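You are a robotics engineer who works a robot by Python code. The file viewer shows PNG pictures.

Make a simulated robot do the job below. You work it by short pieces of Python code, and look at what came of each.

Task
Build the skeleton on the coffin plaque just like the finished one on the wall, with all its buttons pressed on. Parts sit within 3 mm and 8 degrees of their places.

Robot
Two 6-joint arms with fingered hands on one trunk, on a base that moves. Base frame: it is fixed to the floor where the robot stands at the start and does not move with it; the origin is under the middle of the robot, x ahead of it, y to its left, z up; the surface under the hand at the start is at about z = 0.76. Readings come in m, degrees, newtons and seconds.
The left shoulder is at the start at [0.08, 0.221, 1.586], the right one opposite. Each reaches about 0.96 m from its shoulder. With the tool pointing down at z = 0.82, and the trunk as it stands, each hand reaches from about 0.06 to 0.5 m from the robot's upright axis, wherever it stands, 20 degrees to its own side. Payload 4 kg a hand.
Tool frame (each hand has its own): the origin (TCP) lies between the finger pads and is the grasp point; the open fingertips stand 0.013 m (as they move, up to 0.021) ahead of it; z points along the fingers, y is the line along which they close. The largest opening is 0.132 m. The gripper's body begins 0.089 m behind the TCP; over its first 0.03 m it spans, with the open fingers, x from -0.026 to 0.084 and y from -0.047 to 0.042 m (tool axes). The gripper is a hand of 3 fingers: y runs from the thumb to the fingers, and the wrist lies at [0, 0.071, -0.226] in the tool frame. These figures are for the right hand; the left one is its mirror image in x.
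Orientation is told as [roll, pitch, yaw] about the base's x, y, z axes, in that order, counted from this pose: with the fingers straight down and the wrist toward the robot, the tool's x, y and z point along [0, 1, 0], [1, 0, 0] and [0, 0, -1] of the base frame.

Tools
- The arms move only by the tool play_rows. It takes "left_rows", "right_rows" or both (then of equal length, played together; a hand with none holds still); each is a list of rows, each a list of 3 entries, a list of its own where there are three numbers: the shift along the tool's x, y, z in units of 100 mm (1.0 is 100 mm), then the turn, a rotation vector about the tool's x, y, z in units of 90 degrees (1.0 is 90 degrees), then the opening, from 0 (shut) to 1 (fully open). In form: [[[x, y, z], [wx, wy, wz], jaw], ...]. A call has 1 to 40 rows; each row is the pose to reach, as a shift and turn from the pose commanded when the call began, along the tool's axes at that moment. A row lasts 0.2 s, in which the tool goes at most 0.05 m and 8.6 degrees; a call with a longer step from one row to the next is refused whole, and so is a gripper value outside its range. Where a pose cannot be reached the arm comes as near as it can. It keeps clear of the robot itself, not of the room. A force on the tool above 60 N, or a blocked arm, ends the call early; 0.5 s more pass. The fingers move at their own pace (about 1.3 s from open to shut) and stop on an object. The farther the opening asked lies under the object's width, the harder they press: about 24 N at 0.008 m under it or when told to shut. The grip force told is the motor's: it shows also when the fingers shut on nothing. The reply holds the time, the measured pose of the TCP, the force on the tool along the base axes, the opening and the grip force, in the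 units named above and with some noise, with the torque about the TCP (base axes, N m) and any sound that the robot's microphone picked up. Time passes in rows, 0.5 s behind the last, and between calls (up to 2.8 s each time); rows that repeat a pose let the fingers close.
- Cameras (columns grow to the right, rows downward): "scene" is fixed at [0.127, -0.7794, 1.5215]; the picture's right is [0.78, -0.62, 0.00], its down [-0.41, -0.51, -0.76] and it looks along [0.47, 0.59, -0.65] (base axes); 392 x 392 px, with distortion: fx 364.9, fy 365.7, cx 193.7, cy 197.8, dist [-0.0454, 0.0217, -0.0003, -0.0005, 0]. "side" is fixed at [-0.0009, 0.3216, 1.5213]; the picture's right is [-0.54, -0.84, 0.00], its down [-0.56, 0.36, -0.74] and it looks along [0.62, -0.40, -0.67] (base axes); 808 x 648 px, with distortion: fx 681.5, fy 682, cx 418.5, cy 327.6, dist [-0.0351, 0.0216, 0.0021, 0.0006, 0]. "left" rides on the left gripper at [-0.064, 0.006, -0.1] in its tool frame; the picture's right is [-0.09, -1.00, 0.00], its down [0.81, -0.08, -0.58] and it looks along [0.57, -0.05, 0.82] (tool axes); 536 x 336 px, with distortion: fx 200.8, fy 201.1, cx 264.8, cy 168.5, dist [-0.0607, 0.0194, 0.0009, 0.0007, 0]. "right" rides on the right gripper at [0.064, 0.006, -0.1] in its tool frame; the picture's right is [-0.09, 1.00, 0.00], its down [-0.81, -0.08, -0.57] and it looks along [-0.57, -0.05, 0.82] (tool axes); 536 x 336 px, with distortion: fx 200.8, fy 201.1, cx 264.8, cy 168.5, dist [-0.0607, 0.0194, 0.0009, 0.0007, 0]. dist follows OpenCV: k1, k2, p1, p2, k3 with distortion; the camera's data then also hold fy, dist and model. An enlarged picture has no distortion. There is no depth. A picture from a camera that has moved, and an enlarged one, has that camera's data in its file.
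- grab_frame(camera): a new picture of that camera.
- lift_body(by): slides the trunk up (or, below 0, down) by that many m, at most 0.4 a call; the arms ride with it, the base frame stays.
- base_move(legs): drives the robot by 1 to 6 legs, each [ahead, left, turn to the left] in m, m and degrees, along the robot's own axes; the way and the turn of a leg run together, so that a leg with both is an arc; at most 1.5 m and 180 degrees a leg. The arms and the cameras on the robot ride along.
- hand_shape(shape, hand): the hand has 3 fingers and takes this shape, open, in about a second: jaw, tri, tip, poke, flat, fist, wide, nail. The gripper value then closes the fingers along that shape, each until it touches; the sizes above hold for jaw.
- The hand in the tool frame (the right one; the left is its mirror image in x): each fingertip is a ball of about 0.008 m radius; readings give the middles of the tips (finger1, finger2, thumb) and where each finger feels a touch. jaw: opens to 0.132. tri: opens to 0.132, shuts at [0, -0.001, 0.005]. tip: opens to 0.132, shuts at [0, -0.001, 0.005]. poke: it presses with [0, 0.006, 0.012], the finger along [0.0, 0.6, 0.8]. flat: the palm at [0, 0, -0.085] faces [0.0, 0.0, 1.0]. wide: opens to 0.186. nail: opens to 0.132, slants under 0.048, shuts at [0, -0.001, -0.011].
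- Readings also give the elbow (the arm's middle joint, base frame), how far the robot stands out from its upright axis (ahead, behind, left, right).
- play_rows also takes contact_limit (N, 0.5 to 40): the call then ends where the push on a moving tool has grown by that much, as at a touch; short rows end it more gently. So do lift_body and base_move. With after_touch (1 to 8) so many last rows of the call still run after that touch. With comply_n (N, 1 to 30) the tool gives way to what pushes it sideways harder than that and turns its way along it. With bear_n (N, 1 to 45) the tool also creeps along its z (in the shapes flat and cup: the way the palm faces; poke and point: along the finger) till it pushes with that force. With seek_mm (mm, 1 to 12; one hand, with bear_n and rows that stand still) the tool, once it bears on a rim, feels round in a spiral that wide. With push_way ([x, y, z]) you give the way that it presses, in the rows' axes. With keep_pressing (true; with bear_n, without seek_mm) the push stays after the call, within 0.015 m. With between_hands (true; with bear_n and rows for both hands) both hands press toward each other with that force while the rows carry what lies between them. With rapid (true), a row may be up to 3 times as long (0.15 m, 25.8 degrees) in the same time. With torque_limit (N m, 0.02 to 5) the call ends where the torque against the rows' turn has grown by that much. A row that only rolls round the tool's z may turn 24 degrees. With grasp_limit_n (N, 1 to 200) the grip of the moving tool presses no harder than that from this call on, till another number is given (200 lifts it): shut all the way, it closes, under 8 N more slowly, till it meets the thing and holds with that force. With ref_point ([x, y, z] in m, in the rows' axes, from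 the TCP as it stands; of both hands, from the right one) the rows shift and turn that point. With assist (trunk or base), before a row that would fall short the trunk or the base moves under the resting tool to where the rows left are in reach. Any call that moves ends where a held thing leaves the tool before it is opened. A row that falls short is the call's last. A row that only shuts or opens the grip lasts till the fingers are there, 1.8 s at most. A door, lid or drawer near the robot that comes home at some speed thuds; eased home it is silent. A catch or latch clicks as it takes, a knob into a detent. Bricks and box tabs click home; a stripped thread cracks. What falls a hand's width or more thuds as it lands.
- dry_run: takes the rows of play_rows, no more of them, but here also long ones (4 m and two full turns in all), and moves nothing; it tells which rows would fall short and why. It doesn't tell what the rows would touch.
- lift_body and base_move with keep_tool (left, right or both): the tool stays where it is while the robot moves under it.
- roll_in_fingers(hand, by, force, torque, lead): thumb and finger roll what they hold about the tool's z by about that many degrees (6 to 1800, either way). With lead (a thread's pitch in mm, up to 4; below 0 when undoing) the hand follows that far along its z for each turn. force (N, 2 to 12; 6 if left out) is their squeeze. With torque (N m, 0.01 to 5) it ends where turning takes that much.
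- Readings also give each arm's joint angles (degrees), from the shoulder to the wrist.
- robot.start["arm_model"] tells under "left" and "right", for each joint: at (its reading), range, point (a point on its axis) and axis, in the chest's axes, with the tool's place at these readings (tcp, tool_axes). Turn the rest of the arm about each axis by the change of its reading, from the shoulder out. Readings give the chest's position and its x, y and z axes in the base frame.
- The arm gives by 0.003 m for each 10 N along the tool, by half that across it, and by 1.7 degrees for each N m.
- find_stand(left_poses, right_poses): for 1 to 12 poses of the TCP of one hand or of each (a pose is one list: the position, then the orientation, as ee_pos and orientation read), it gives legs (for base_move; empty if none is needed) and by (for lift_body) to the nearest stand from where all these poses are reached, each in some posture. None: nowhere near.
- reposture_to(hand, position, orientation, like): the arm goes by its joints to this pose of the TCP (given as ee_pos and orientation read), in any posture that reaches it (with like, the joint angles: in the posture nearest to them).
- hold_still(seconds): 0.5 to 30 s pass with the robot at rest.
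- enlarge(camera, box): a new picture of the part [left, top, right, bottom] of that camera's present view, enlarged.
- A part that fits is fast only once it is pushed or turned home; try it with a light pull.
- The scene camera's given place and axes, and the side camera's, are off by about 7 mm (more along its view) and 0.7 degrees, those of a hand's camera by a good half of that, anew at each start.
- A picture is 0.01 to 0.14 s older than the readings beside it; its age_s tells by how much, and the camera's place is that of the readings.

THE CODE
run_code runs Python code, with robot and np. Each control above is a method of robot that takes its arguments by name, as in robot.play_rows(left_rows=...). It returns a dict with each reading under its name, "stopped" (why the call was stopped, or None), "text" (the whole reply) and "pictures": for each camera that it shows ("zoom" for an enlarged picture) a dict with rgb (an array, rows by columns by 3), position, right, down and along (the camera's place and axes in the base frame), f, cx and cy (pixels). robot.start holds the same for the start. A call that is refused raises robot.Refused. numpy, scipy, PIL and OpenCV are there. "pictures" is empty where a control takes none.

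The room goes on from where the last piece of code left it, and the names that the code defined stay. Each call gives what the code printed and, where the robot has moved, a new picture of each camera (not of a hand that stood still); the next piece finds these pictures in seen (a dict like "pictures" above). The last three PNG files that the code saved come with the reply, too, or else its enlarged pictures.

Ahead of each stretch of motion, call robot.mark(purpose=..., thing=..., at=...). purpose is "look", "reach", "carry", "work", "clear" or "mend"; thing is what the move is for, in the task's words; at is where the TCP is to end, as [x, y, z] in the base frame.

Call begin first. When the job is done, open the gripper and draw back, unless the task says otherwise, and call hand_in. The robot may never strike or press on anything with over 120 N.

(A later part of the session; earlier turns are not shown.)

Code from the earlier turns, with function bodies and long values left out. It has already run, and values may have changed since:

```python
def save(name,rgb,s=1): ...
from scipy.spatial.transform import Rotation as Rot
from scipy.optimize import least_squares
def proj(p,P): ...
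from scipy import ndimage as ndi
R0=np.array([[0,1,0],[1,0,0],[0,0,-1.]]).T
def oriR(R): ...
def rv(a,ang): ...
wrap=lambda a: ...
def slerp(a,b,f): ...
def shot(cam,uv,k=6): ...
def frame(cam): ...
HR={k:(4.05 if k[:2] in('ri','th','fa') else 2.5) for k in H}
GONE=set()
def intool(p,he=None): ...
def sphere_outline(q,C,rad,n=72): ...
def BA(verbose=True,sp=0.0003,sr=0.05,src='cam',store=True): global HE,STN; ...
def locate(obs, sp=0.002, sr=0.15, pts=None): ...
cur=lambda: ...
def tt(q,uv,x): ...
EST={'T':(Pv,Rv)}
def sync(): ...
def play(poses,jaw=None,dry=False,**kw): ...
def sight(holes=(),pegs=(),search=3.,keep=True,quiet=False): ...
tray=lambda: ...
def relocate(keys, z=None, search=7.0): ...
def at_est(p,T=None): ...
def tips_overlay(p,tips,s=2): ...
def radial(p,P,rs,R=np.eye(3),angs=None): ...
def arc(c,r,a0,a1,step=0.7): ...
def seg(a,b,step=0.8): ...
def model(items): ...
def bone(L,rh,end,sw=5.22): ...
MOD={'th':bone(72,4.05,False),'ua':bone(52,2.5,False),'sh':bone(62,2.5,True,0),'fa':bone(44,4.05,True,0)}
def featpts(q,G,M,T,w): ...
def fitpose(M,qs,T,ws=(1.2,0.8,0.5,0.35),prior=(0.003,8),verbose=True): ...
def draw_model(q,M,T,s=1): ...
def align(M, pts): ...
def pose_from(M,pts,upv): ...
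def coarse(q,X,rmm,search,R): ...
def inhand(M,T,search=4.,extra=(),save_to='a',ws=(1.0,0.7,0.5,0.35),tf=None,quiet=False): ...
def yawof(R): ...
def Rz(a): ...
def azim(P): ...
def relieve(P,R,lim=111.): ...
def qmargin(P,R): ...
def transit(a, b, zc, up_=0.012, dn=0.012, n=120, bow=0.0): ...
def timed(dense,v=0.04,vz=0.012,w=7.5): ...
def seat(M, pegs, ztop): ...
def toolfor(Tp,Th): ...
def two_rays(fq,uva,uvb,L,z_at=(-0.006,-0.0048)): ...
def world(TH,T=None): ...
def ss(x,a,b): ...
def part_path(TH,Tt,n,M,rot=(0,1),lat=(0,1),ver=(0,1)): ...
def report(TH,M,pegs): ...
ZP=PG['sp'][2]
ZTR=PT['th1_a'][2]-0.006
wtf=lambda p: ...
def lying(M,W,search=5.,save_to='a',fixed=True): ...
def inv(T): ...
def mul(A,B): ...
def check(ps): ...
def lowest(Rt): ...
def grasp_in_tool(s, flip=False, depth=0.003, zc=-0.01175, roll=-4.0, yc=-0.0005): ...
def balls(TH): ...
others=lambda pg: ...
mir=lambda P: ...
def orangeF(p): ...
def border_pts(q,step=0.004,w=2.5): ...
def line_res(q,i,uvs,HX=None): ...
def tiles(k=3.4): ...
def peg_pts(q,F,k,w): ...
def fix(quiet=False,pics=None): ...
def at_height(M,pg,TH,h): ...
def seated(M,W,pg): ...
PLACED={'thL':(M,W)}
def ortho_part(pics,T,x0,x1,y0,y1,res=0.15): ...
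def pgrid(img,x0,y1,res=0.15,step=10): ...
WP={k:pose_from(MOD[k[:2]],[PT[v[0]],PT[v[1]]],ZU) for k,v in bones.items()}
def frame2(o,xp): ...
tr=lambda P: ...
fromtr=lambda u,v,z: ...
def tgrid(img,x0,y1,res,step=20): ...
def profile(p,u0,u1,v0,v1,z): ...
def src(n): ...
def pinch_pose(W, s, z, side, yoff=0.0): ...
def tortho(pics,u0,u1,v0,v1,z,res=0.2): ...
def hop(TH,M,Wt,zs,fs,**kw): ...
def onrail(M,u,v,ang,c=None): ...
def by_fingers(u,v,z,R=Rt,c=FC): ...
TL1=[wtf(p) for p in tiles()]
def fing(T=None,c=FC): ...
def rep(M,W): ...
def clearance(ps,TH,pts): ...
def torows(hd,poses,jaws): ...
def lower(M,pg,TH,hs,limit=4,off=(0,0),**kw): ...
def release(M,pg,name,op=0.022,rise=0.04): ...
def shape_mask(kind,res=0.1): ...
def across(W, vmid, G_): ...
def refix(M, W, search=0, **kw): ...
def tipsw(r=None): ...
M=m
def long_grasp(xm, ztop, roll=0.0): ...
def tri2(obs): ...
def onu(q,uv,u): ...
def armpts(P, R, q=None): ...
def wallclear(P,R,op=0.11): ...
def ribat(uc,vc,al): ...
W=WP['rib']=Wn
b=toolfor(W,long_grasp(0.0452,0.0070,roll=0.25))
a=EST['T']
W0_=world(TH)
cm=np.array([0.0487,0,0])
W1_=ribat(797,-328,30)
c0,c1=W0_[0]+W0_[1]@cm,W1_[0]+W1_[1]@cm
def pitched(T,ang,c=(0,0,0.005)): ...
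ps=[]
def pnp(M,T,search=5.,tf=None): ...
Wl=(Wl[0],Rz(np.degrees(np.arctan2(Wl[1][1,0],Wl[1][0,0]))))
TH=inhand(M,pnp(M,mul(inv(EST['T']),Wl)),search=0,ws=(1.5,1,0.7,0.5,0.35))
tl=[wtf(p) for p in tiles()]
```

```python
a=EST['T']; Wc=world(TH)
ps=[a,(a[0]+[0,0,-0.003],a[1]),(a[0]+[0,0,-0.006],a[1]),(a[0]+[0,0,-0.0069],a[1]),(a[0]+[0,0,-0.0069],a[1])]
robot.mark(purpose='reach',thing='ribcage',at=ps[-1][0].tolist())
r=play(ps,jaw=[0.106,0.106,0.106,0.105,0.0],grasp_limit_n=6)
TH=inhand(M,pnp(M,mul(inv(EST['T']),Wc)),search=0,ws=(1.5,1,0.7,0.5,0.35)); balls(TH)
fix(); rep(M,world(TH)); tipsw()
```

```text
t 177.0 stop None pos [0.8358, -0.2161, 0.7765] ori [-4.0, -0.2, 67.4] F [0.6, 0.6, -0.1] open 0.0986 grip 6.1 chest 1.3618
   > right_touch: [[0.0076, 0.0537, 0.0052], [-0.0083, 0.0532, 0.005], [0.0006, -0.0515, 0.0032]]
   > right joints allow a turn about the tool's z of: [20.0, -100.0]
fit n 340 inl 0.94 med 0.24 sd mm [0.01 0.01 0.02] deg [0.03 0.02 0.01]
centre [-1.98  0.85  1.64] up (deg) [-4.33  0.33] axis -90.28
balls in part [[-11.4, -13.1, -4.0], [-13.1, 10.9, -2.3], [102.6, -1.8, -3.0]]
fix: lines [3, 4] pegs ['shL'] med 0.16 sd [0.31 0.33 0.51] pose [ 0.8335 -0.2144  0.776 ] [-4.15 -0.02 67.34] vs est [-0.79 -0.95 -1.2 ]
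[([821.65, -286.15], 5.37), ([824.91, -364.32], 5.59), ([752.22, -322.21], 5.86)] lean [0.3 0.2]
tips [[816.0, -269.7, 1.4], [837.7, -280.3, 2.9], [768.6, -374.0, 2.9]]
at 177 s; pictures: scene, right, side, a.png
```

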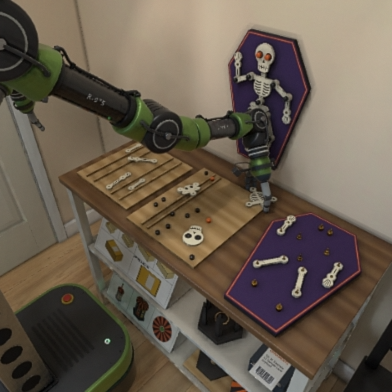

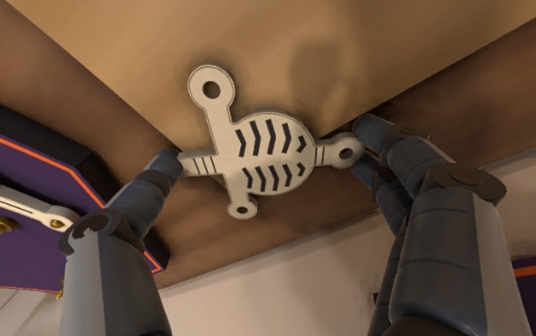

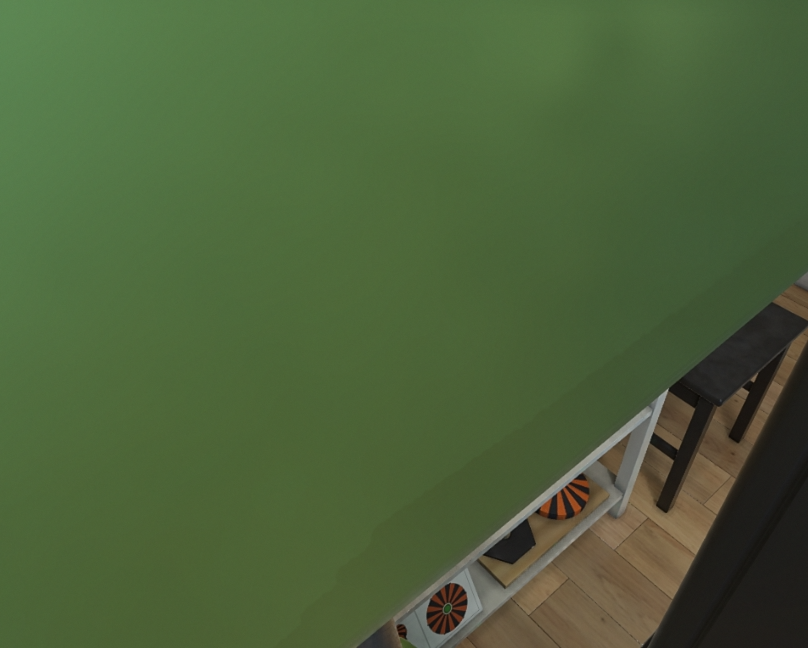

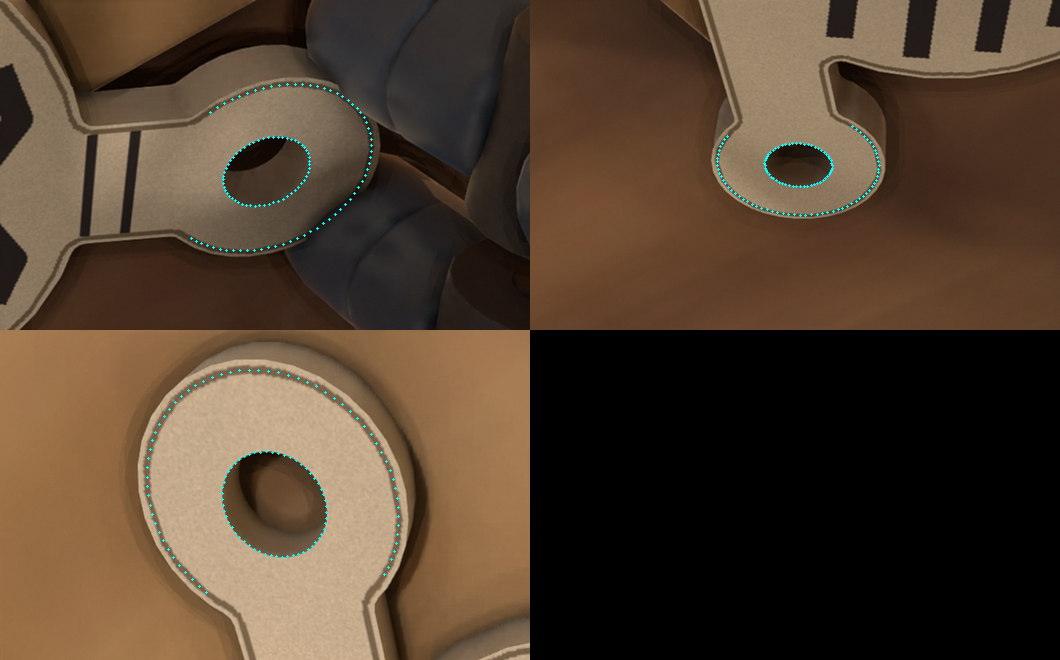

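```python
from scipy.interpolate import PchipInterpolator as PCH
def swing(a,b,via,t0=0.06,t1=0.93,n=140):
    # via: list of (t,P); the turn runs between t0 and t1, never through the wrist's dead side
    ts=[0]+[v[0] for v in via]+[1]; Ps=PCH(ts,np.array([a[0]]+[v[1] for v in via]+[b[0]]))
    ya,yb=yawof(a[1]),yawof(b[1]); ya=azim(a[0])+wrap(ya-azim(a[0])); yb=azim(b[0])+wrap(yb-azim(b[0]))
    ta,tb=Rot.from_matrix(Rz(-ya)@a[1]@R0.T).as_rotvec(),Rot.from_matrix(Rz(-yb)@b[1]@R0.T).as_rotvec()
    ra,rb=[Rot.from_matrix(relieve(*x).T@x[1]).as_rotvec() for x in (a,b)]
    T_=np.linspace(0,1,n); U=ndi.gaussian_filter1d(np.clip((T_-t0)/(t1-t0),0,1),n*0.015,mode='nearest'); U=(U-U[0])/(U[-1]-U[0]); out=[]
    for t,u in zip(T_,U):
        P=Ps(t); R=Rz(ya+(yb-ya)*u)@Rot.from_rotvec(ta*(1-u)+tb*u).as_matrix()@R0
        out.append((P,relieve(P,R)@Rot.from_rotvec(ra*max(0,1-u*6)+rb*max(0,1-(1-u)*6)).as_matrix()))
    return out
pg=['sp','shL','shR']; Tq=at_height(M,pg,TH,29); a=EST['T']; print(Tq[0],oriR(Tq[1]),qmargin(*Tq))
dn=swing(a,Tq,[(0.05,a[0]+[0,0,0.018]),(0.12,a[0]+[-0.022,-0.012,0.048]),(0.3,[0.765,-0.285,0.852]),(0.6,[0.762,-0.39,0.850]),(0.9,Tq[0]+[0,0.002,0.020]),(0.95,Tq[0]+[0,0,0.010])],t0=0.09,t1=0.93)
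ps=timed(dn,v=0.04,vz=0.014,w=7.7); check(ps)
print([float(wallclear(*p_,op=0.1)) for p_ in ps])
print(clearance(ps,TH,[[-.02,.012,-.011],[-.02,-.012,-.011],[.11,0,-.011],[.066,.052,-.006],[.066,-.052,-.006]]))
print(np.round([p_[0][1] for p_ in ps],2))
```

```text
[ 0.7756 -0.4573  0.8144] [  -4.3323   -0.3273 -172.5852] 40.95338763753847
rows 39 margin 4.0 end 41.0 max tilt 35.8 | every row is in reach
[9.5, 9.1, 13.9, 19.8, 27.4, 42.5, 52.1, 61.3, 69.2, 75.8, 82.2, 84.0, 84.3, 87.6, 94.6, 104.7, 116.9, 118.9, 112.8, 109.4, 110.7, 111.1, 108.3, 110.8, 118.4, 128.3, 121.7, 118.1, 115.8, 119.0, 123.7, 129.8, 134.7, 132.1, 131.0, 131.5, 133.7, 135.2, 135.2]
[-32. -18.  -5.   6.  15.  18.  20.  20.  18.  16.  12.   9.   6.   4.   3.   2.   3.   4.   6.   8.  12.  15.  19.  24.  28.  32.  35.  32.  33.  32.  31.
  30.  28.  26.  24.  22.  18.   5.   1.]
[-0.21 -0.21 -0.22 -0.22 -0.23 -0.24 -0.25 -0.26 -0.27 -0.28 -0.28 -0.29 -0.3  -0.31 -0.31 -0.32 -0.33 -0.33 -0.34 -0.35 -0.36 -0.36 -0.37 -0.38 -0.39 -0.4
 -0.4  -0.41 -0.42 -0.43 -0.43 -0.44 -0.44 -0.45 -0.45 -0.45 -0.46 -0.46 -0.46]
at 177 s; pictures: scene, side
```

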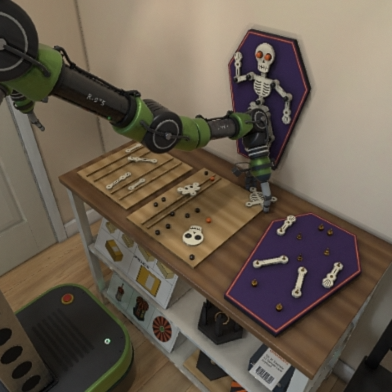

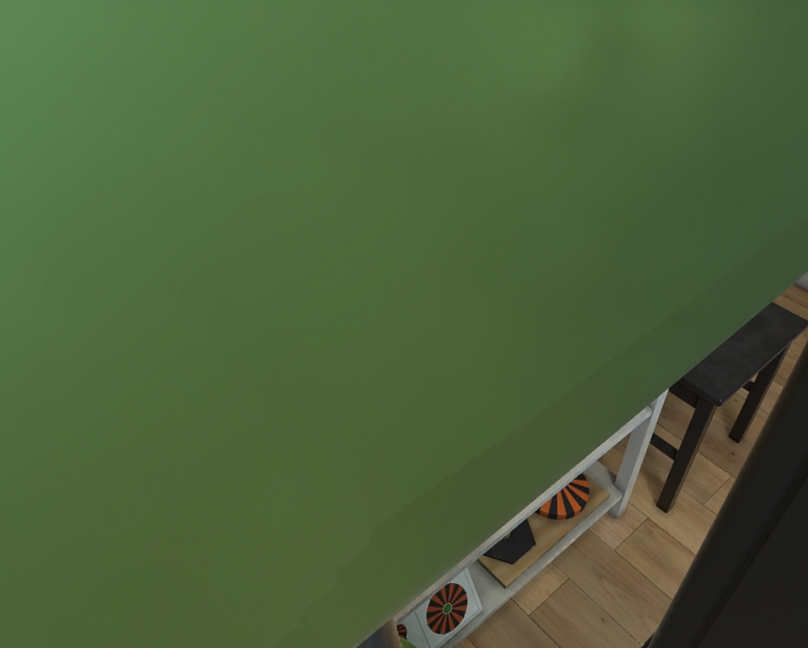

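```python
dn=swing(a,Tq,[(0.05,a[0]+[0,0,0.018]),(0.12,a[0]+[-0.022,-0.012,0.048]),(0.3,[0.765,-0.28,0.864]),(0.6,[0.762,-0.385,0.856]),(0.9,Tq[0]+[0,0.002,0.020]),(0.95,Tq[0]+[0,0,0.010])],t0=0.09,t1=0.93)
ps=timed(dn,v=0.04,vz=0.014,w=7.7); check(ps)
robot.mark(purpose='carry',thing='ribcage',at=at_height(M,pg,TH,7)[0].tolist())
r=play(ps)
TH=inhand(M,pnp(M,TH),search=0,ws=(1.5,1,0.7,0.5,0.35)); balls(TH); fix(); e=report(TH,M,pg)
```

```text
rows 39 margin 4.0 end 41.0 max tilt 37.8 | every row is in reach
t 185.5 stop None pos [0.7766, -0.4591, 0.8137] ori [-4.5, -0.1, -172.5] F [-0.5, 0.5, 0.2] open 0.0988 grip 6.5 chest 1.3632
   > right_touch: [[0.006, 0.0523, 0.0053], [-0.0078, 0.0535, 0.0046], [0.0004, -0.051, 0.0025]]
   > right joints allow a turn about the tool's z of: [30.0, -50.0]
fit n 341 inl 0.94 med 0.24 sd mm [0.01 0.01 0.02] deg [0.03 0.03 0.01]
centre [-2.07  0.8   2.06] up (deg) [-3.56  0.37] axis -90.16
balls in part [[-11.5, -13.4, -3.3], [-13.2, 10.6, -2.0], [102.6, -1.9, -2.6]]
fix: lines [0, 3, 5] pegs ['anL', 'eyeL', 'eyeR', 'shR'] med 0.3 sd [0.09 0.08 0.05] pose [ 0.7744 -0.4588  0.8127] [  -4.73    0.07 -172.47] vs est [-1.17 -1.58 -1.78]
underside holes vs pegs [[-1.05, -1.29, 26.47], [-1.13, -1.35, 27.83], [-1.13, -1.3, 26.14]] tilt [-0.28 -1.21]
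at 185 s; pictures: scene, right, side, a.png
```

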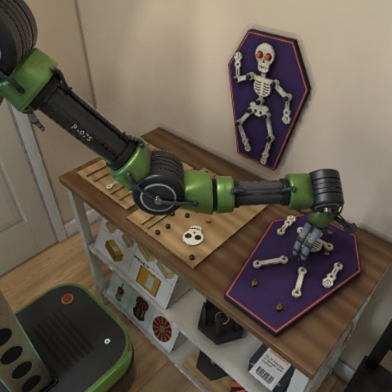

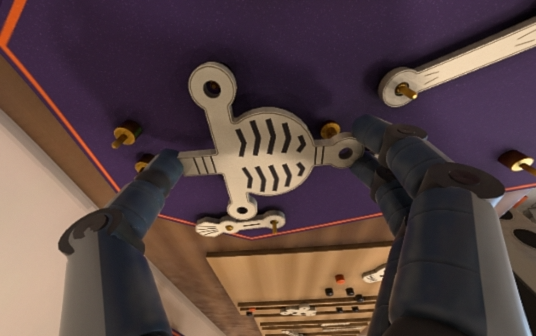

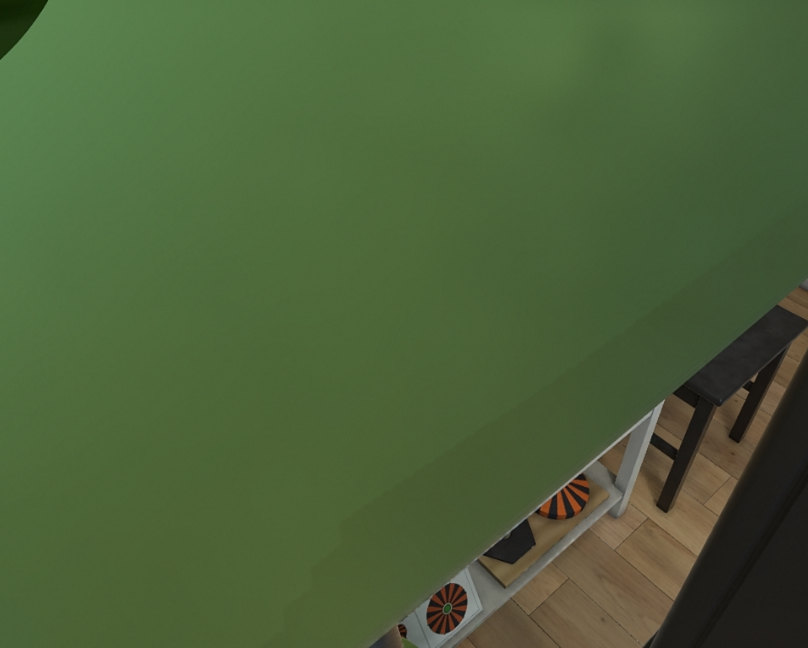

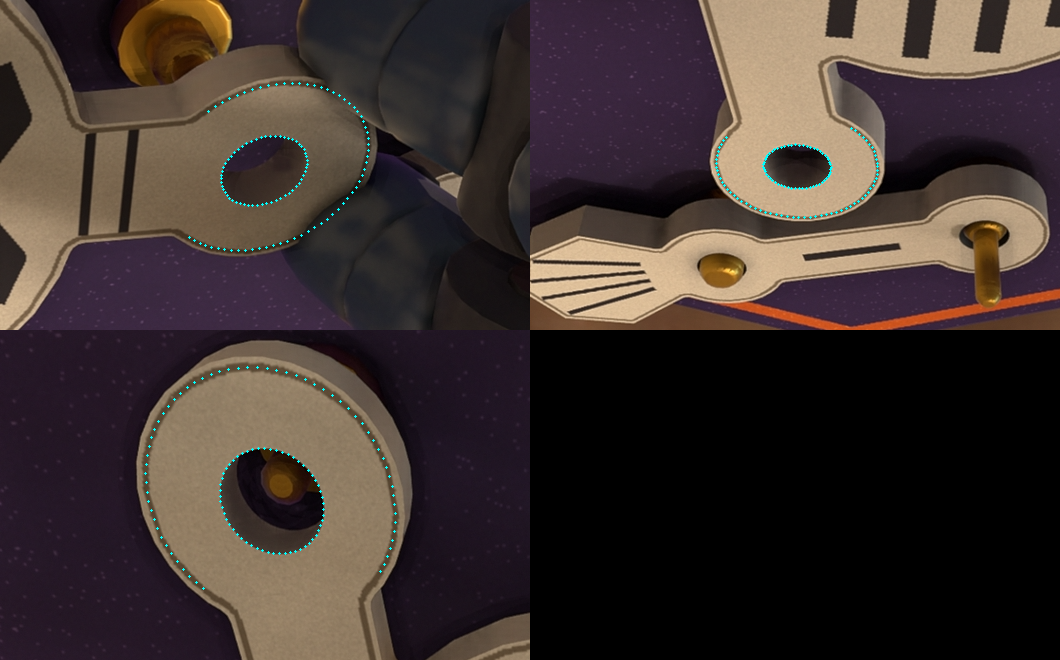

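```python
r=lower(M,pg,TH,[26.5,24.5,21,17,13.5],off=0.2*e[:,:2].mean(0))
fix(); TH=inhand(M,TH,search=0); e=report(TH,M,pg)
if np.linalg.norm(e[:,:2],axis=1).max()<1.6:
    r=lower(M,pg,TH,[e[:,2].mean()-0.4,11.3,9.5,8,6.8],limit=2.5)
    fix(); TH=inhand(M,TH,search=0); e=report(TH,M,pg)
```

```text
t 187.2 stop None pos [0.7767, -0.458, 0.8011] ori [-3.7, -0.5, -172.8] F [-0.8, 0.7, -0.6] open 0.0988 grip 6.2 chest 1.3632
   > right_touch: [[0.0062, 0.0522, 0.0054], [-0.0083, 0.0529, 0.0062], [0.0005, -0.0501, 0.0032]]
   > right joints allow a turn about the tool's z of: [30.0, -50.0]
fix: lines [3, 5] pegs ['anL', 'eyeL', 'eyeR'] med 0.21 sd [0.17 0.08 0.09] pose [ 0.7751 -0.4572  0.8007] [  -3.72   -0.39 -172.92] vs est [-0.2   0.46  1.33]
fit n 342 inl 0.94 med 0.24 sd mm [0.01 0.01 0.02] deg [0.03 0.02 0.01]
centre [-2.06  0.8   2.05] up (deg) [-3.56  0.39] axis -90.16
underside holes vs pegs [[-0.4, 0.59, 14.84], [-0.08, 0.07, 14.95], [-0.75, 0.02, 14.75]] tilt [ 0.01 -0.15]
t 189.3 stop None pos [0.7771, -0.4583, 0.7942] ori [-3.0, -0.6, -172.5] F [-0.7, -0.3, -0.1] open 0.0989 grip 6.0 chest 1.3632
   > right_touch: [[0.0056, 0.0519, 0.0058], [-0.0074, 0.0532, 0.006], [-0.0007, -0.0504, 0.0028]]
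   > right joints allow a turn about the tool's z of: [30.0, -40.0]
fix: lines [3, 5] pegs ['eyeL', 'eyeR'] med 0.2 sd [0.19 0.24 0.13] pose [ 0.7756 -0.4569  0.7927] [  -3.06   -0.47 -172.4 ] vs est [0.05 0.43 0.06]
fit n 306 inl 0.92 med 0.27 sd mm [0.01 0.01 0.02] deg [0.03 0.03 0.01]
centre [-1.99  0.91  2.1 ] up (deg) [-3.62  0.39] axis -90.07
underside holes vs pegs [[0.0, 0.3, 6.85], [-0.06, 0.24, 6.34], [-0.09, 0.28, 7.18]] tilt [0.   0.57]
at 189 s; pictures: scene, right, side, a.png
```

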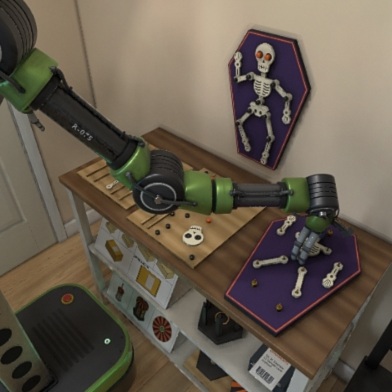

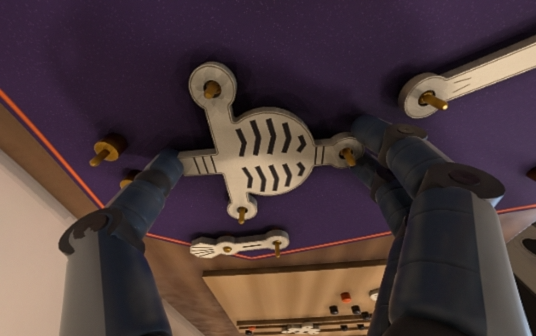

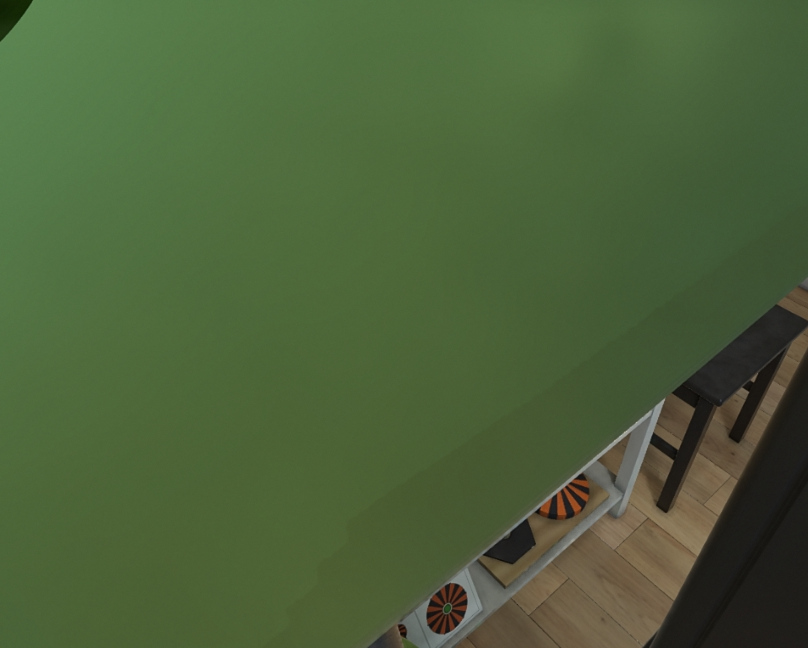

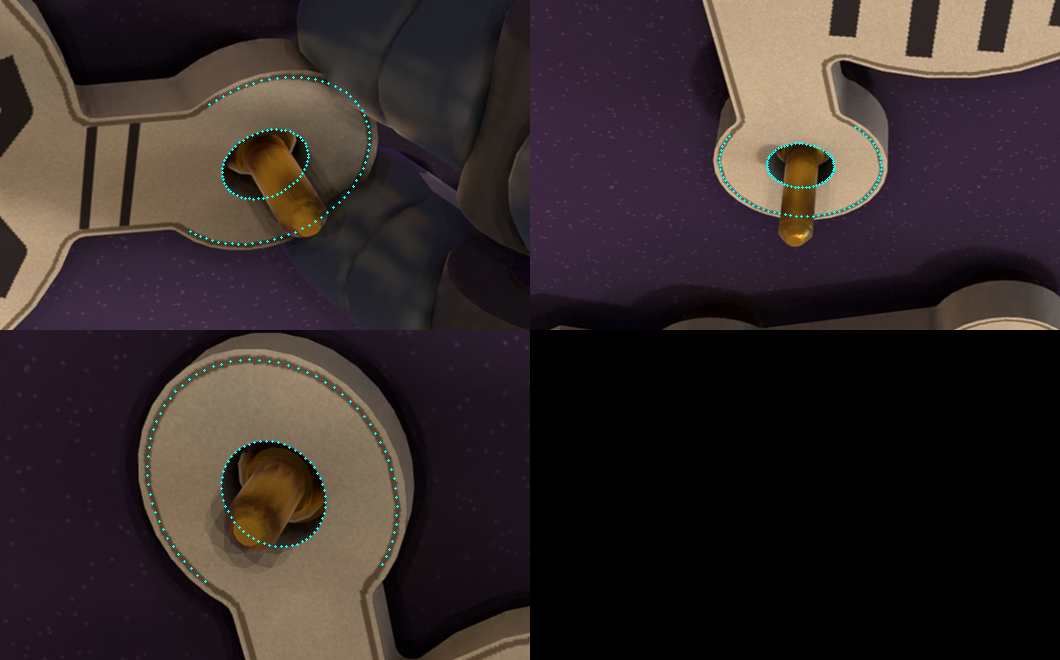

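```python
Wn=release(M,pg,'ribcage',op=0.107,rise=0.036); PLACED['rib']=(M,Wn)
for k,v in PLACED.items(): print(k, np.round((v[1][0][2]-ZP)*1000,2))
save('b',tortho(TL1,470,790,-60,235,ZTR+0.008,0.3))
```

```text
t 191.6 stop None pos [0.778, -0.4574, 0.8281] ori [-3.0, -0.6, -172.4] F [0.2, 0.3, -0.7] open 0.1067 grip 0.0 chest 1.3632
   > right joints allow a turn about the tool's z of: [30.0, -60.0]
fix: lines [0, 3, 4, 5] pegs ['anL', 'eyeL', 'eyeR'] med 0.26 sd [0.11 0.09 0.05] pose [ 0.7762 -0.456   0.8274] [  -3.09   -0.5  -172.34] vs est [ 0.58  0.9  -1.31]
fit n 325 inl 0.97 med 0.22 sd mm [0.01 0.01 0.03] deg [0.04 0.05 0.01]
centre [ 774.82 -454.9   789.05] up (deg) [-0.01  0.05] axis 7.5
SEATED? underside holes vs pegs [[0.39, 0.53, 5.1], [0.46, 0.31, 5.05], [0.22, 0.32, 5.15]] tilt [-0.01  0.05]
thL 11.09
thR 11.06
faL 11.0
faR 10.69
rib 11.1
at 192 s; pictures: scene, right, side, a.png, b.png
```

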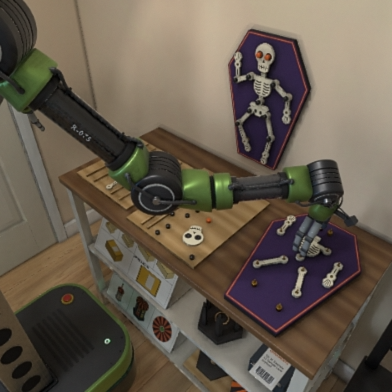

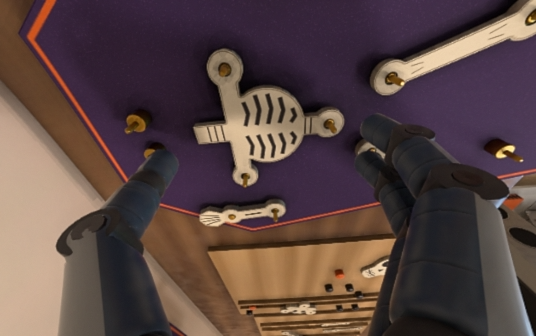

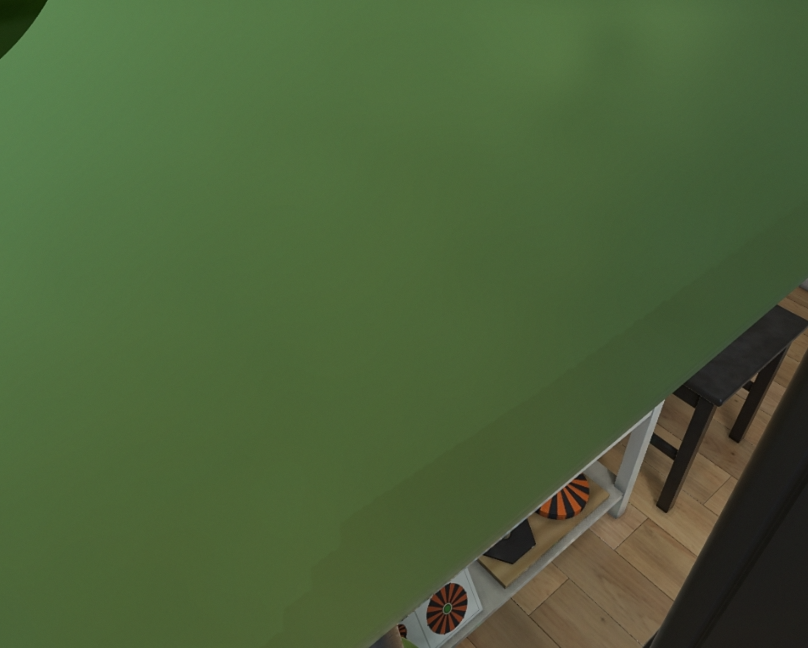

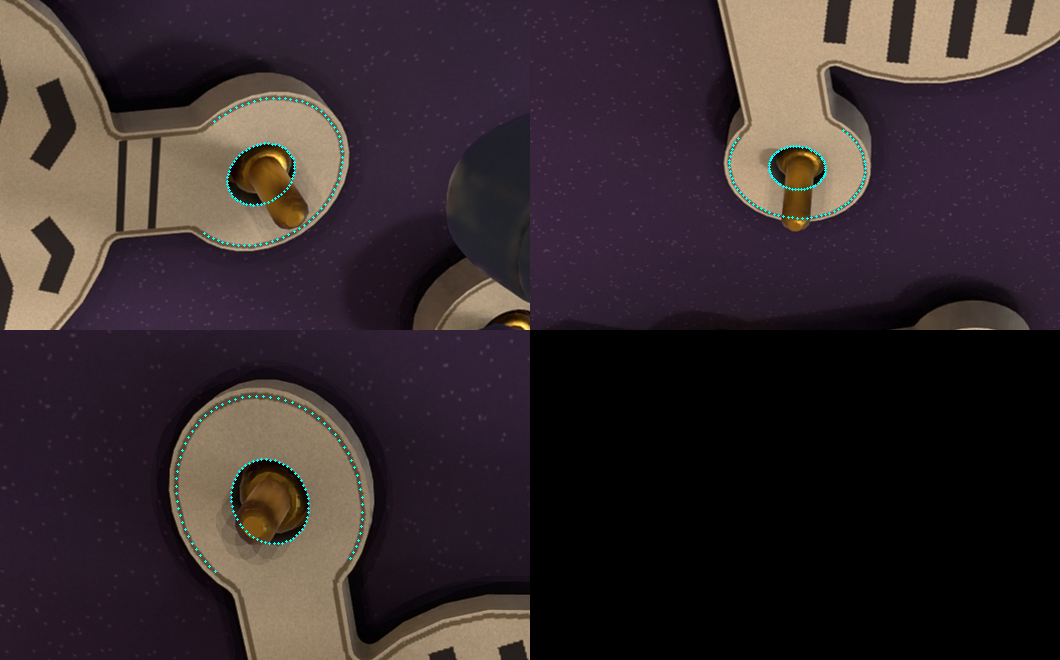

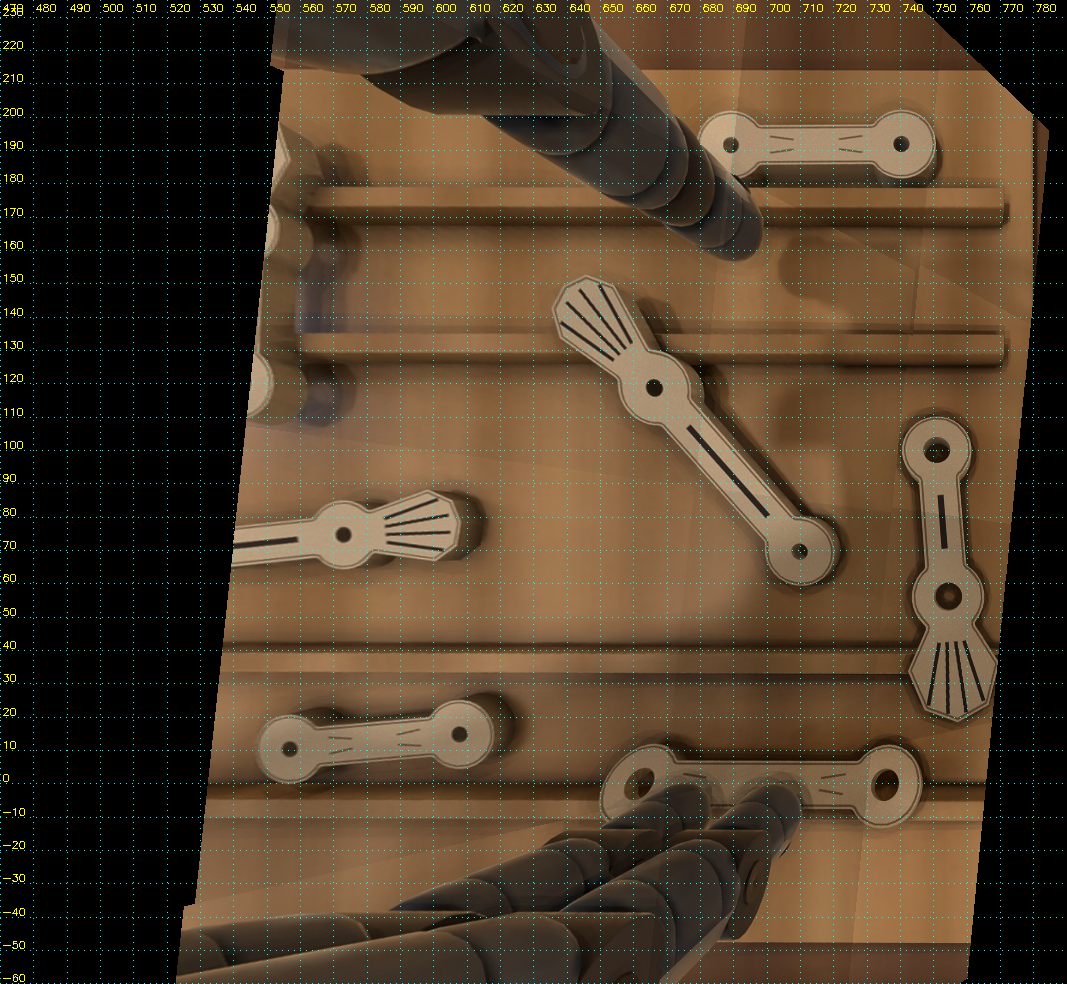

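```python
M=MOD['sh']; W=WP['sh1']
def lean_grasp(W,s,flip=False,yoff=0.,dyaw=0.,zb=0.0108,pf=0.3):
    Tp=toolfor(W,grasp_in_tool(s,flip=flip,roll=0.)); Rn=Rz(dyaw)@slerp((Tp[0],Rz(yawof(Tp[1]))@R0),Tp,pf)[1]
    C=W[0]+W[1]@[s,0,0]; C=np.r_[C[:2],ZTR+zb]+Rn[:,1]*yoff; return C-Rn@[0,-0.0003,-0.012],Rn
Tg=lean_grasp(W,0.049,yoff=0.002,dyaw=1.5); print(Tg[0],oriR(Tg[1]),qmargin(*Tg))
Th=(Tg[0]+[0,0,0.022],Tg[1])
ps=timed(transit(EST['T'],Th,0.828),v=0.047,vz=0.014); check(ps)
js=[0.107+(0.025-0.107)*ss(i,0,len(ps)-6) for i in range(len(ps))]
robot.mark(purpose='reach',thing='shin bone',at=Tg[0].tolist())
r=play(ps,jaw=js,grasp_limit_n=200)
o=sight([k for k in tray() if k[:3]!='sh1'],search=5,keep=False)
Wn=inhand(M,W,search=5,tf=wtf); rep(M,Wn); tipsw()
```

```text
[0.6559 0.1952 0.7678] [  -1.4956   -0.     -130.8653] 7.45146460525396
rows 19 margin 5.5 end 6.6 max tilt 3.1 | every row is in reach
t 196.9 stop None pos [0.6592, 0.1952, 0.7933] ori [-1.6, -0.1, -130.8] F [0.2, -0.8, -0.1] open 0.0251 grip 0.1 chest 1.3611
   > right joints allow a turn about the tool's z of: [0.0, -120.0]
seen ['ua1_a', 'ua1_b', 'ua2_a'] pose [0.6569 0.1962 0.7934] [  -1.76   -0.01 -130.83] vs est [0.99 0.94 3.62] err px 0.01
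fit n 163 inl 0.86 med 0.42 sd mm [0.01 0.01 0.05] deg [0.26 0.26 0.04]
centre [671.09 184.58 778.8 ] up (deg) [ 0.71 -6.91] axis 137.54
[([709.52, 69.53], 7.03), ([669.95, 116.93], 12.66)] lean [-0.2 -7. ]
tips [[669.5, 83.3, 35.1], [653.3, 101.3, 34.6], [693.7, 121.2, 36.5]]
at 197 s; pictures: scene, right, side, a.png
```

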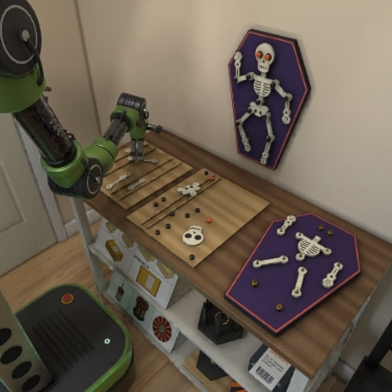

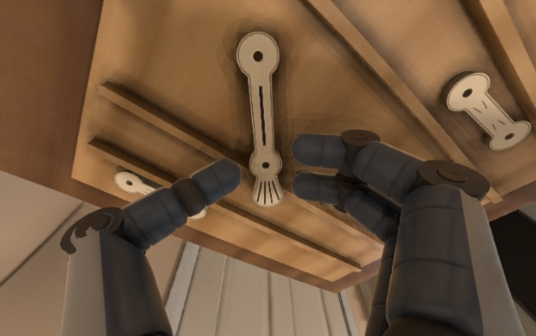

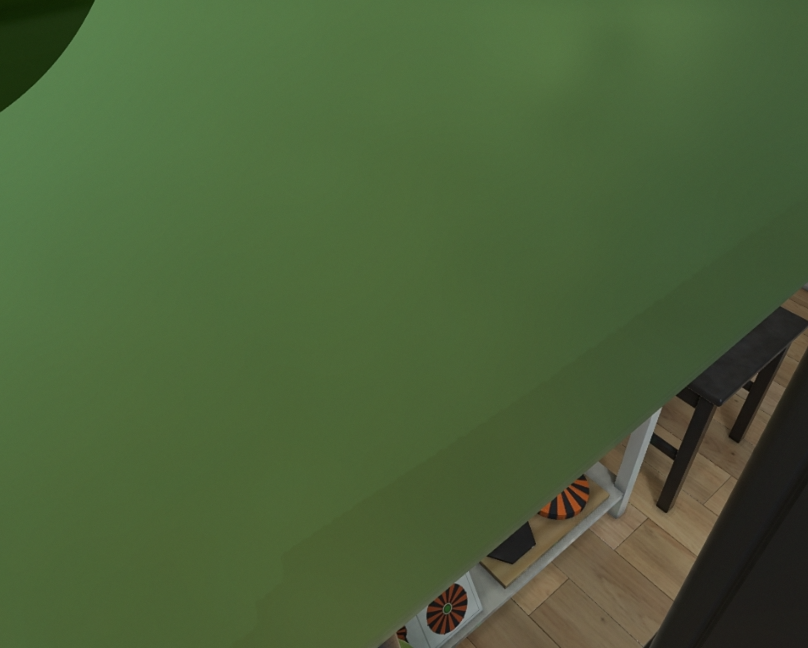

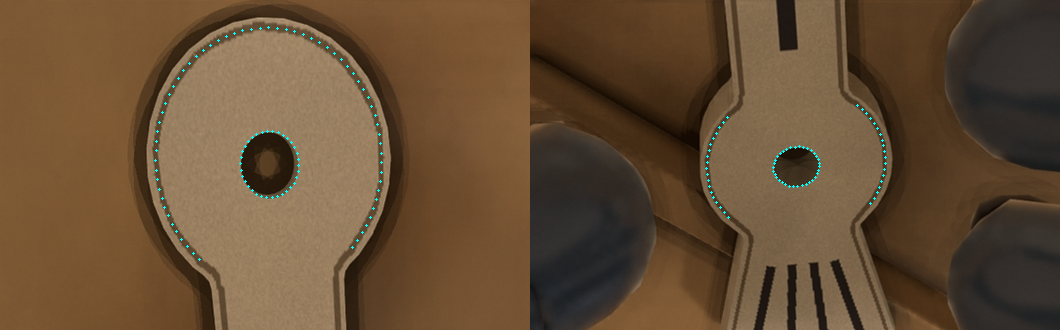

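```python
Wf=(Wn[0],Wn[1]@rv([1,0,0],np.arctan2(Wn[1][2,1],Wn[1][2,2])*-1)); print(np.round(Wf[1][2],3))
WP['sh1']=W=Wn
Tg=lean_grasp(Wf,0.049,yoff=0.002,dyaw=1.5); a=EST['T']; print(Tg[0],oriR(Tg[1]))
ps=[(np.r_[Tg[0][:2],ZTR+z/1000],Tg[1]) for z in (19.5,14.5,9.5,5,2,0,-1.5,-3)]
r=play(ps,contact_limit=2.5)
TH=refix(M,W,search=3); balls(TH); tipsw()
```

```text
[ 0.091 -0.     0.996]
[0.6561 0.1952 0.7678] [  -1.5635    0.     -130.9646]
t 199.2 stop stopped in row 8 (right hand): the force on the tool changed by as much as was asked; the commanded pose now lies on the row's line, as far along as the tool got pos [0.6578, 0.1936, 0.7685] ori [-1.7, 0.1, -130.8] F [-0.8, 0.8, 2.0] open 0.0252 grip 0.1 chest 1.3611
   > right_touch: [-, -, [0.0047, -0.0202, -0.0015]]
   > right joints allow a turn about the tool's z of: [0.0, -140.0]
   > stopped in row 8 (right hand): the force on the tool changed by as much as was asked; the commanded pose now lies on the row's line, as far along as the tool got
fit n 156 inl 0.85 med 0.53 sd mm [0.01 0.01 0.03] deg [0.27 0.06 0.02]
centre [ 17.49  -2.81 -11.97] up (deg) [3.24 4.11] axis -178.36
refix [ 0.24 -0.42 -1.23] tcp [675.83 104.74] -1.61
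balls in part [[35.7, 24.2, 0.4], [59.8, 25.3, -2.1], [48.9, -18.5, -2.3]]
tips [[668.1, 81.5, 9.0], [651.9, 99.5, 8.5], [692.5, 118.9, 10.4]]
at 199 s; pictures: scene, right, side, a.png
```

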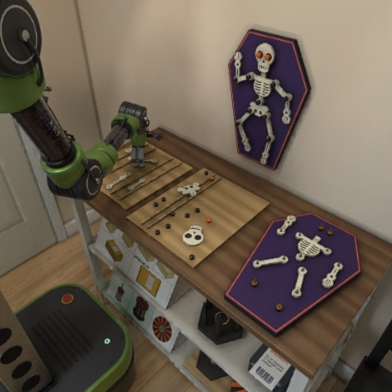

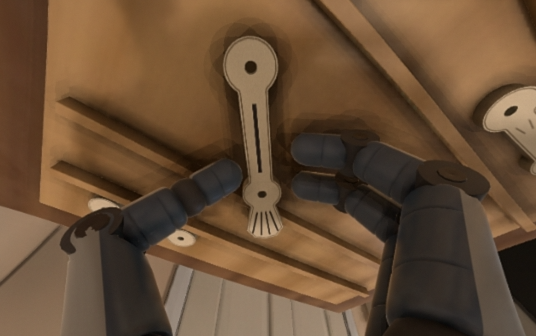

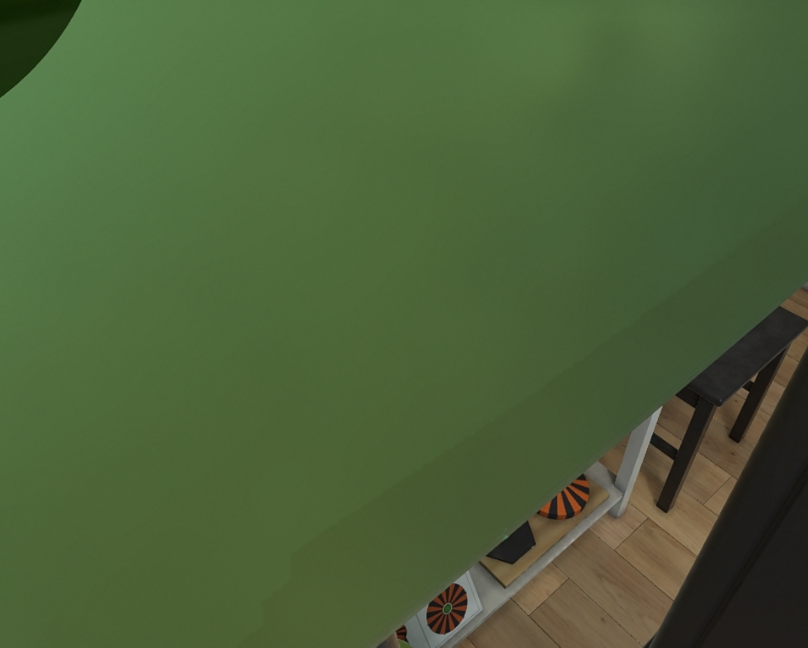

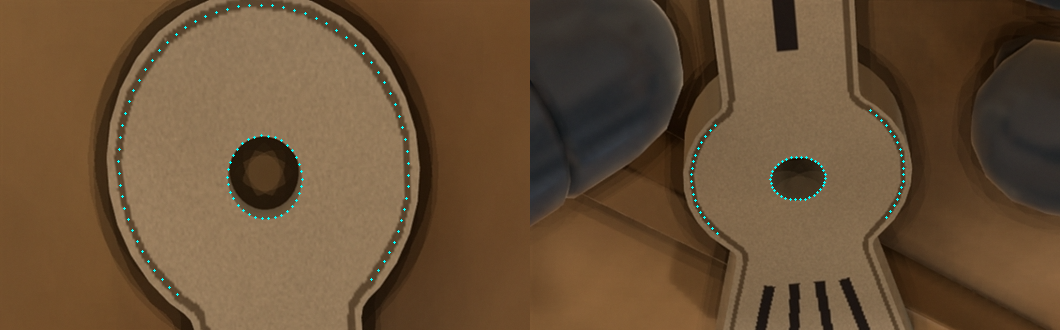

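```python
a=EST['T']
r=play([a],jaw=[0.0],grasp_limit_n=6,bear_n=3); GONE.add('sh1')
o=sight(tray(),keep=False)
TH=inhand(M,TH,search=5); balls(TH); rep(M,world(TH)); tipsw()
```

```text
t 201.0 stop None pos [0.6569, 0.1937, 0.7656] ori [-1.7, 0.1, -130.8] F [0.1, 1.3, 4.1] open 0.0117 grip 5.9 chest 1.3612
   > right_touch: [[0.0125, 0.0068, -0.0121], [-0.0111, 0.0077, -0.0107], [0.0008, -0.008, -0.0092]]
   > right joints allow a turn about the tool's z of: [0.0, -340.0]
seen ['ua1_a', 'ua2_b'] pose [0.6557 0.194  0.7664] [  -1.76    0.1  -130.81] vs est [ 0.86 -0.21  1.94] err px 0.0
fit n 131 inl 0.66 med 0.7 sd mm [0.02 0.01 0.04] deg [0.21 0.07 0.01]
centre [ 16.67   0.65 -15.31] up (deg) [-0.45  4.17] axis -174.32
balls in part [[34.0, 13.3, -4.0], [58.0, 16.5, -2.7], [48.9, -12.8, -2.4]]
[([704.76, 66.24], 11.3), ([668.48, 116.48], 13.16)] lean [-2.3 -3.8]
tips [[674.2, 86.3, 7.3], [657.5, 103.8, 9.2], [686.6, 113.5, 11.2]]
at 201 s; pictures: scene, right, side, a.png
```

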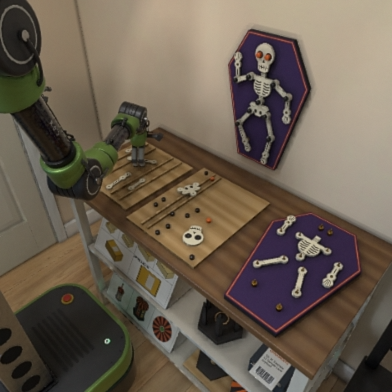

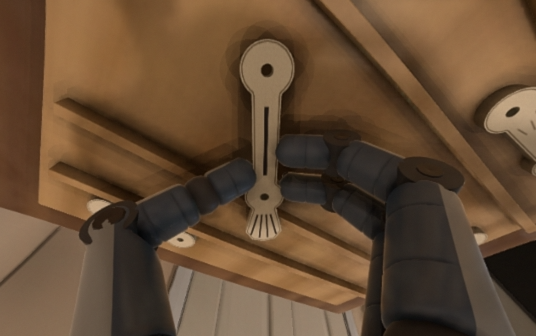

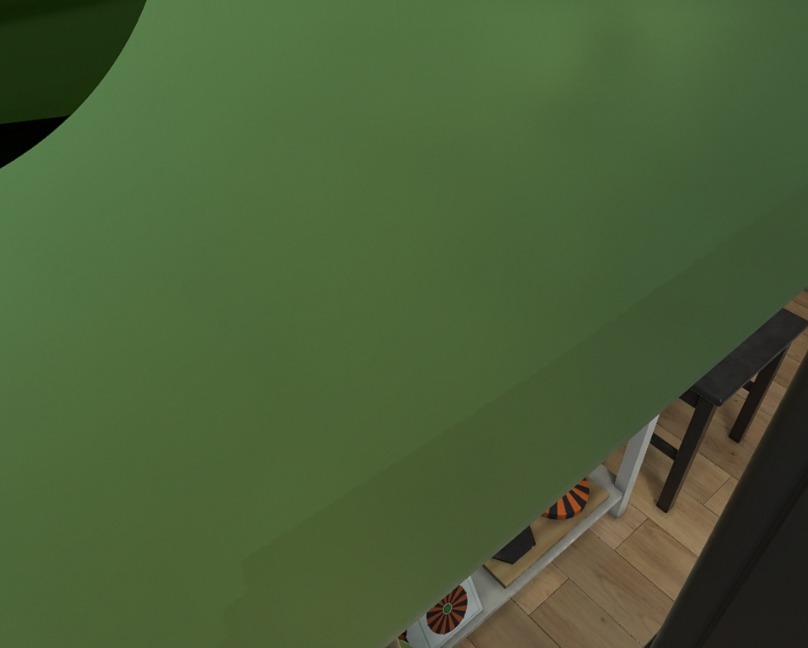

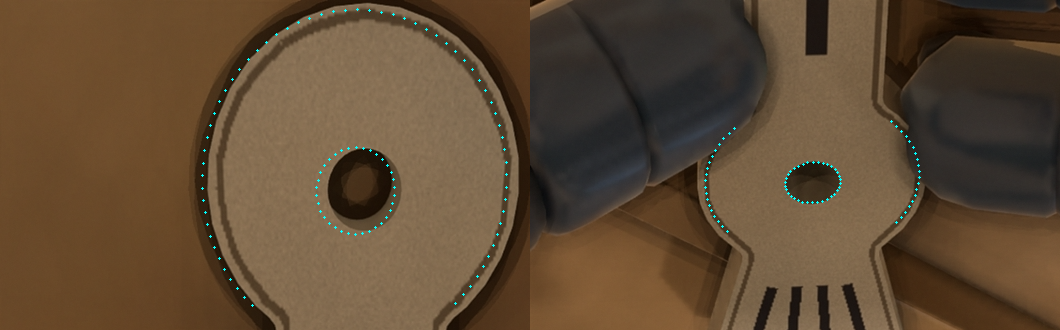

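```python
print(M['rh'],M['holes'],HR)
Tg_=mul(inv(EST['T']),W)
T1_=pnp(M,Tg_,search=7); T1_=pnp(M,T1_,search=2)
for rh in (2.3,2.4,2.5):
  for L in (61.5,62,62.5):
    m_=bone(L,rh,True,sw=5.22); 
    print(rh,L,end=' '); T2_=inhand(m_,T1_,search=0,ws=(1.5,1,0.7,0.5,0.35),save_to=None)
TH=inhand(M,T1_,search=0,ws=(1.5,1,0.7,0.5,0.35)); balls(TH); rep(M,world(TH))
```

```text
2.5 [[0.    0.    0.   ]
 [0.062 0.    0.   ]] {'rib_a': 4.05, 'rib_b': 4.05, 'rib_s': 4.05, 'pel_a': 2.5, 'pel_b': 2.5, 'pel_s': 2.5, 'th1_a': 4.05, 'th1_b': 4.05, 'th2_a': 4.05, 'th2_b': 4.05, 'ua1_a': 2.5, 'ua1_b': 2.5, 'ua2_a': 2.5, 'ua2_b': 2.5, 'sh1_k': 2.5, 'sh1_a': 2.5, 'sh2_k': 2.5, 'sh2_a': 2.5, 'fa1_e': 4.05, 'fa1_w': 4.05, 'fa2_e': 4.05, 'fa2_w': 4.05}
2.3 61.5 fit n 149 inl 0.58 med 0.73 sd mm [0.01 0.01 0.03] deg [0.36 0.1  0.03]
centre [ 16.51   0.95 -13.02] up (deg) [4.22 2.95] axis -173.76
2.3 62 fit n 149 inl 0.64 med 0.63 sd mm [0.01 0.01 0.04] deg [0.26 0.08 0.02]
centre [ 16.23   0.94 -12.79] up (deg) [3.15 4.7 ] axis -173.75
2.3 62.5 fit n 150 inl 0.57 med 0.86 sd mm [0.01 0.01 0.04] deg [0.29 0.08 0.02]
centre [ 15.97   0.93 -12.51] up (deg) [2.72 4.64] axis -173.77
2.4 61.5 fit n 157 inl 0.69 med 0.54 sd mm [0.01 0.01 0.04] deg [0.44 0.1  0.04]
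centre [ 16.47   0.96 -13.22] up (deg) [3.72 4.69] axis -173.72
2.4 62 fit n 159 inl 0.7 med 0.58 sd mm [0.01 0.01 0.04] deg [0.28 0.08 0.02]
centre [ 16.2    0.94 -12.92] up (deg) [3.07 4.92] axis -173.74
2.4 62.5 fit n 157 inl 0.7 med 0.71 sd mm [0.01 0.01 0.04] deg [0.28 0.07 0.02]
centre [ 15.93   0.91 -12.62] up (deg) [2.63 4.55] axis -173.74
2.5 61.5 fit n 159 inl 0.74 med 0.51 sd mm [0.01 0.01 0.04] deg [0.26 0.08 0.02]
centre [ 16.45   0.97 -13.31] up (deg) [3.28 6.16] axis -173.72
2.5 62 fit n 160 inl 0.84 med 0.42 sd mm [0.01 0.01 0.04] deg [0.24 0.07 0.02]
centre [ 16.16   0.94 -12.96] up (deg) [2.94 5.17] axis -173.73
2.5 62.5 fit n 160 inl 0.86 med 0.4 sd mm [0.01 0.01 0.04] deg [0.23 0.07 0.02]
centre [ 15.89   0.9  -12.65] up (deg) [2.54 4.5 ] axis -173.73
fit n 145 inl 0.84 med 0.46 sd mm [0.01 0.01 0.04] deg [0.24 0.07 0.02]
centre [ 16.16   0.93 -12.96] up (deg) [2.94 5.14] axis -173.72
balls in part [[33.2, 12.9, -1.7], [57.2, 16.5, -1.8], [48.6, -13.0, -1.3]]
[([703.84, 66.39], 7.06), ([668.23, 116.83], 12.73)] lean [-0.8 -7. ]
at 201 s; pictures: a.png
```

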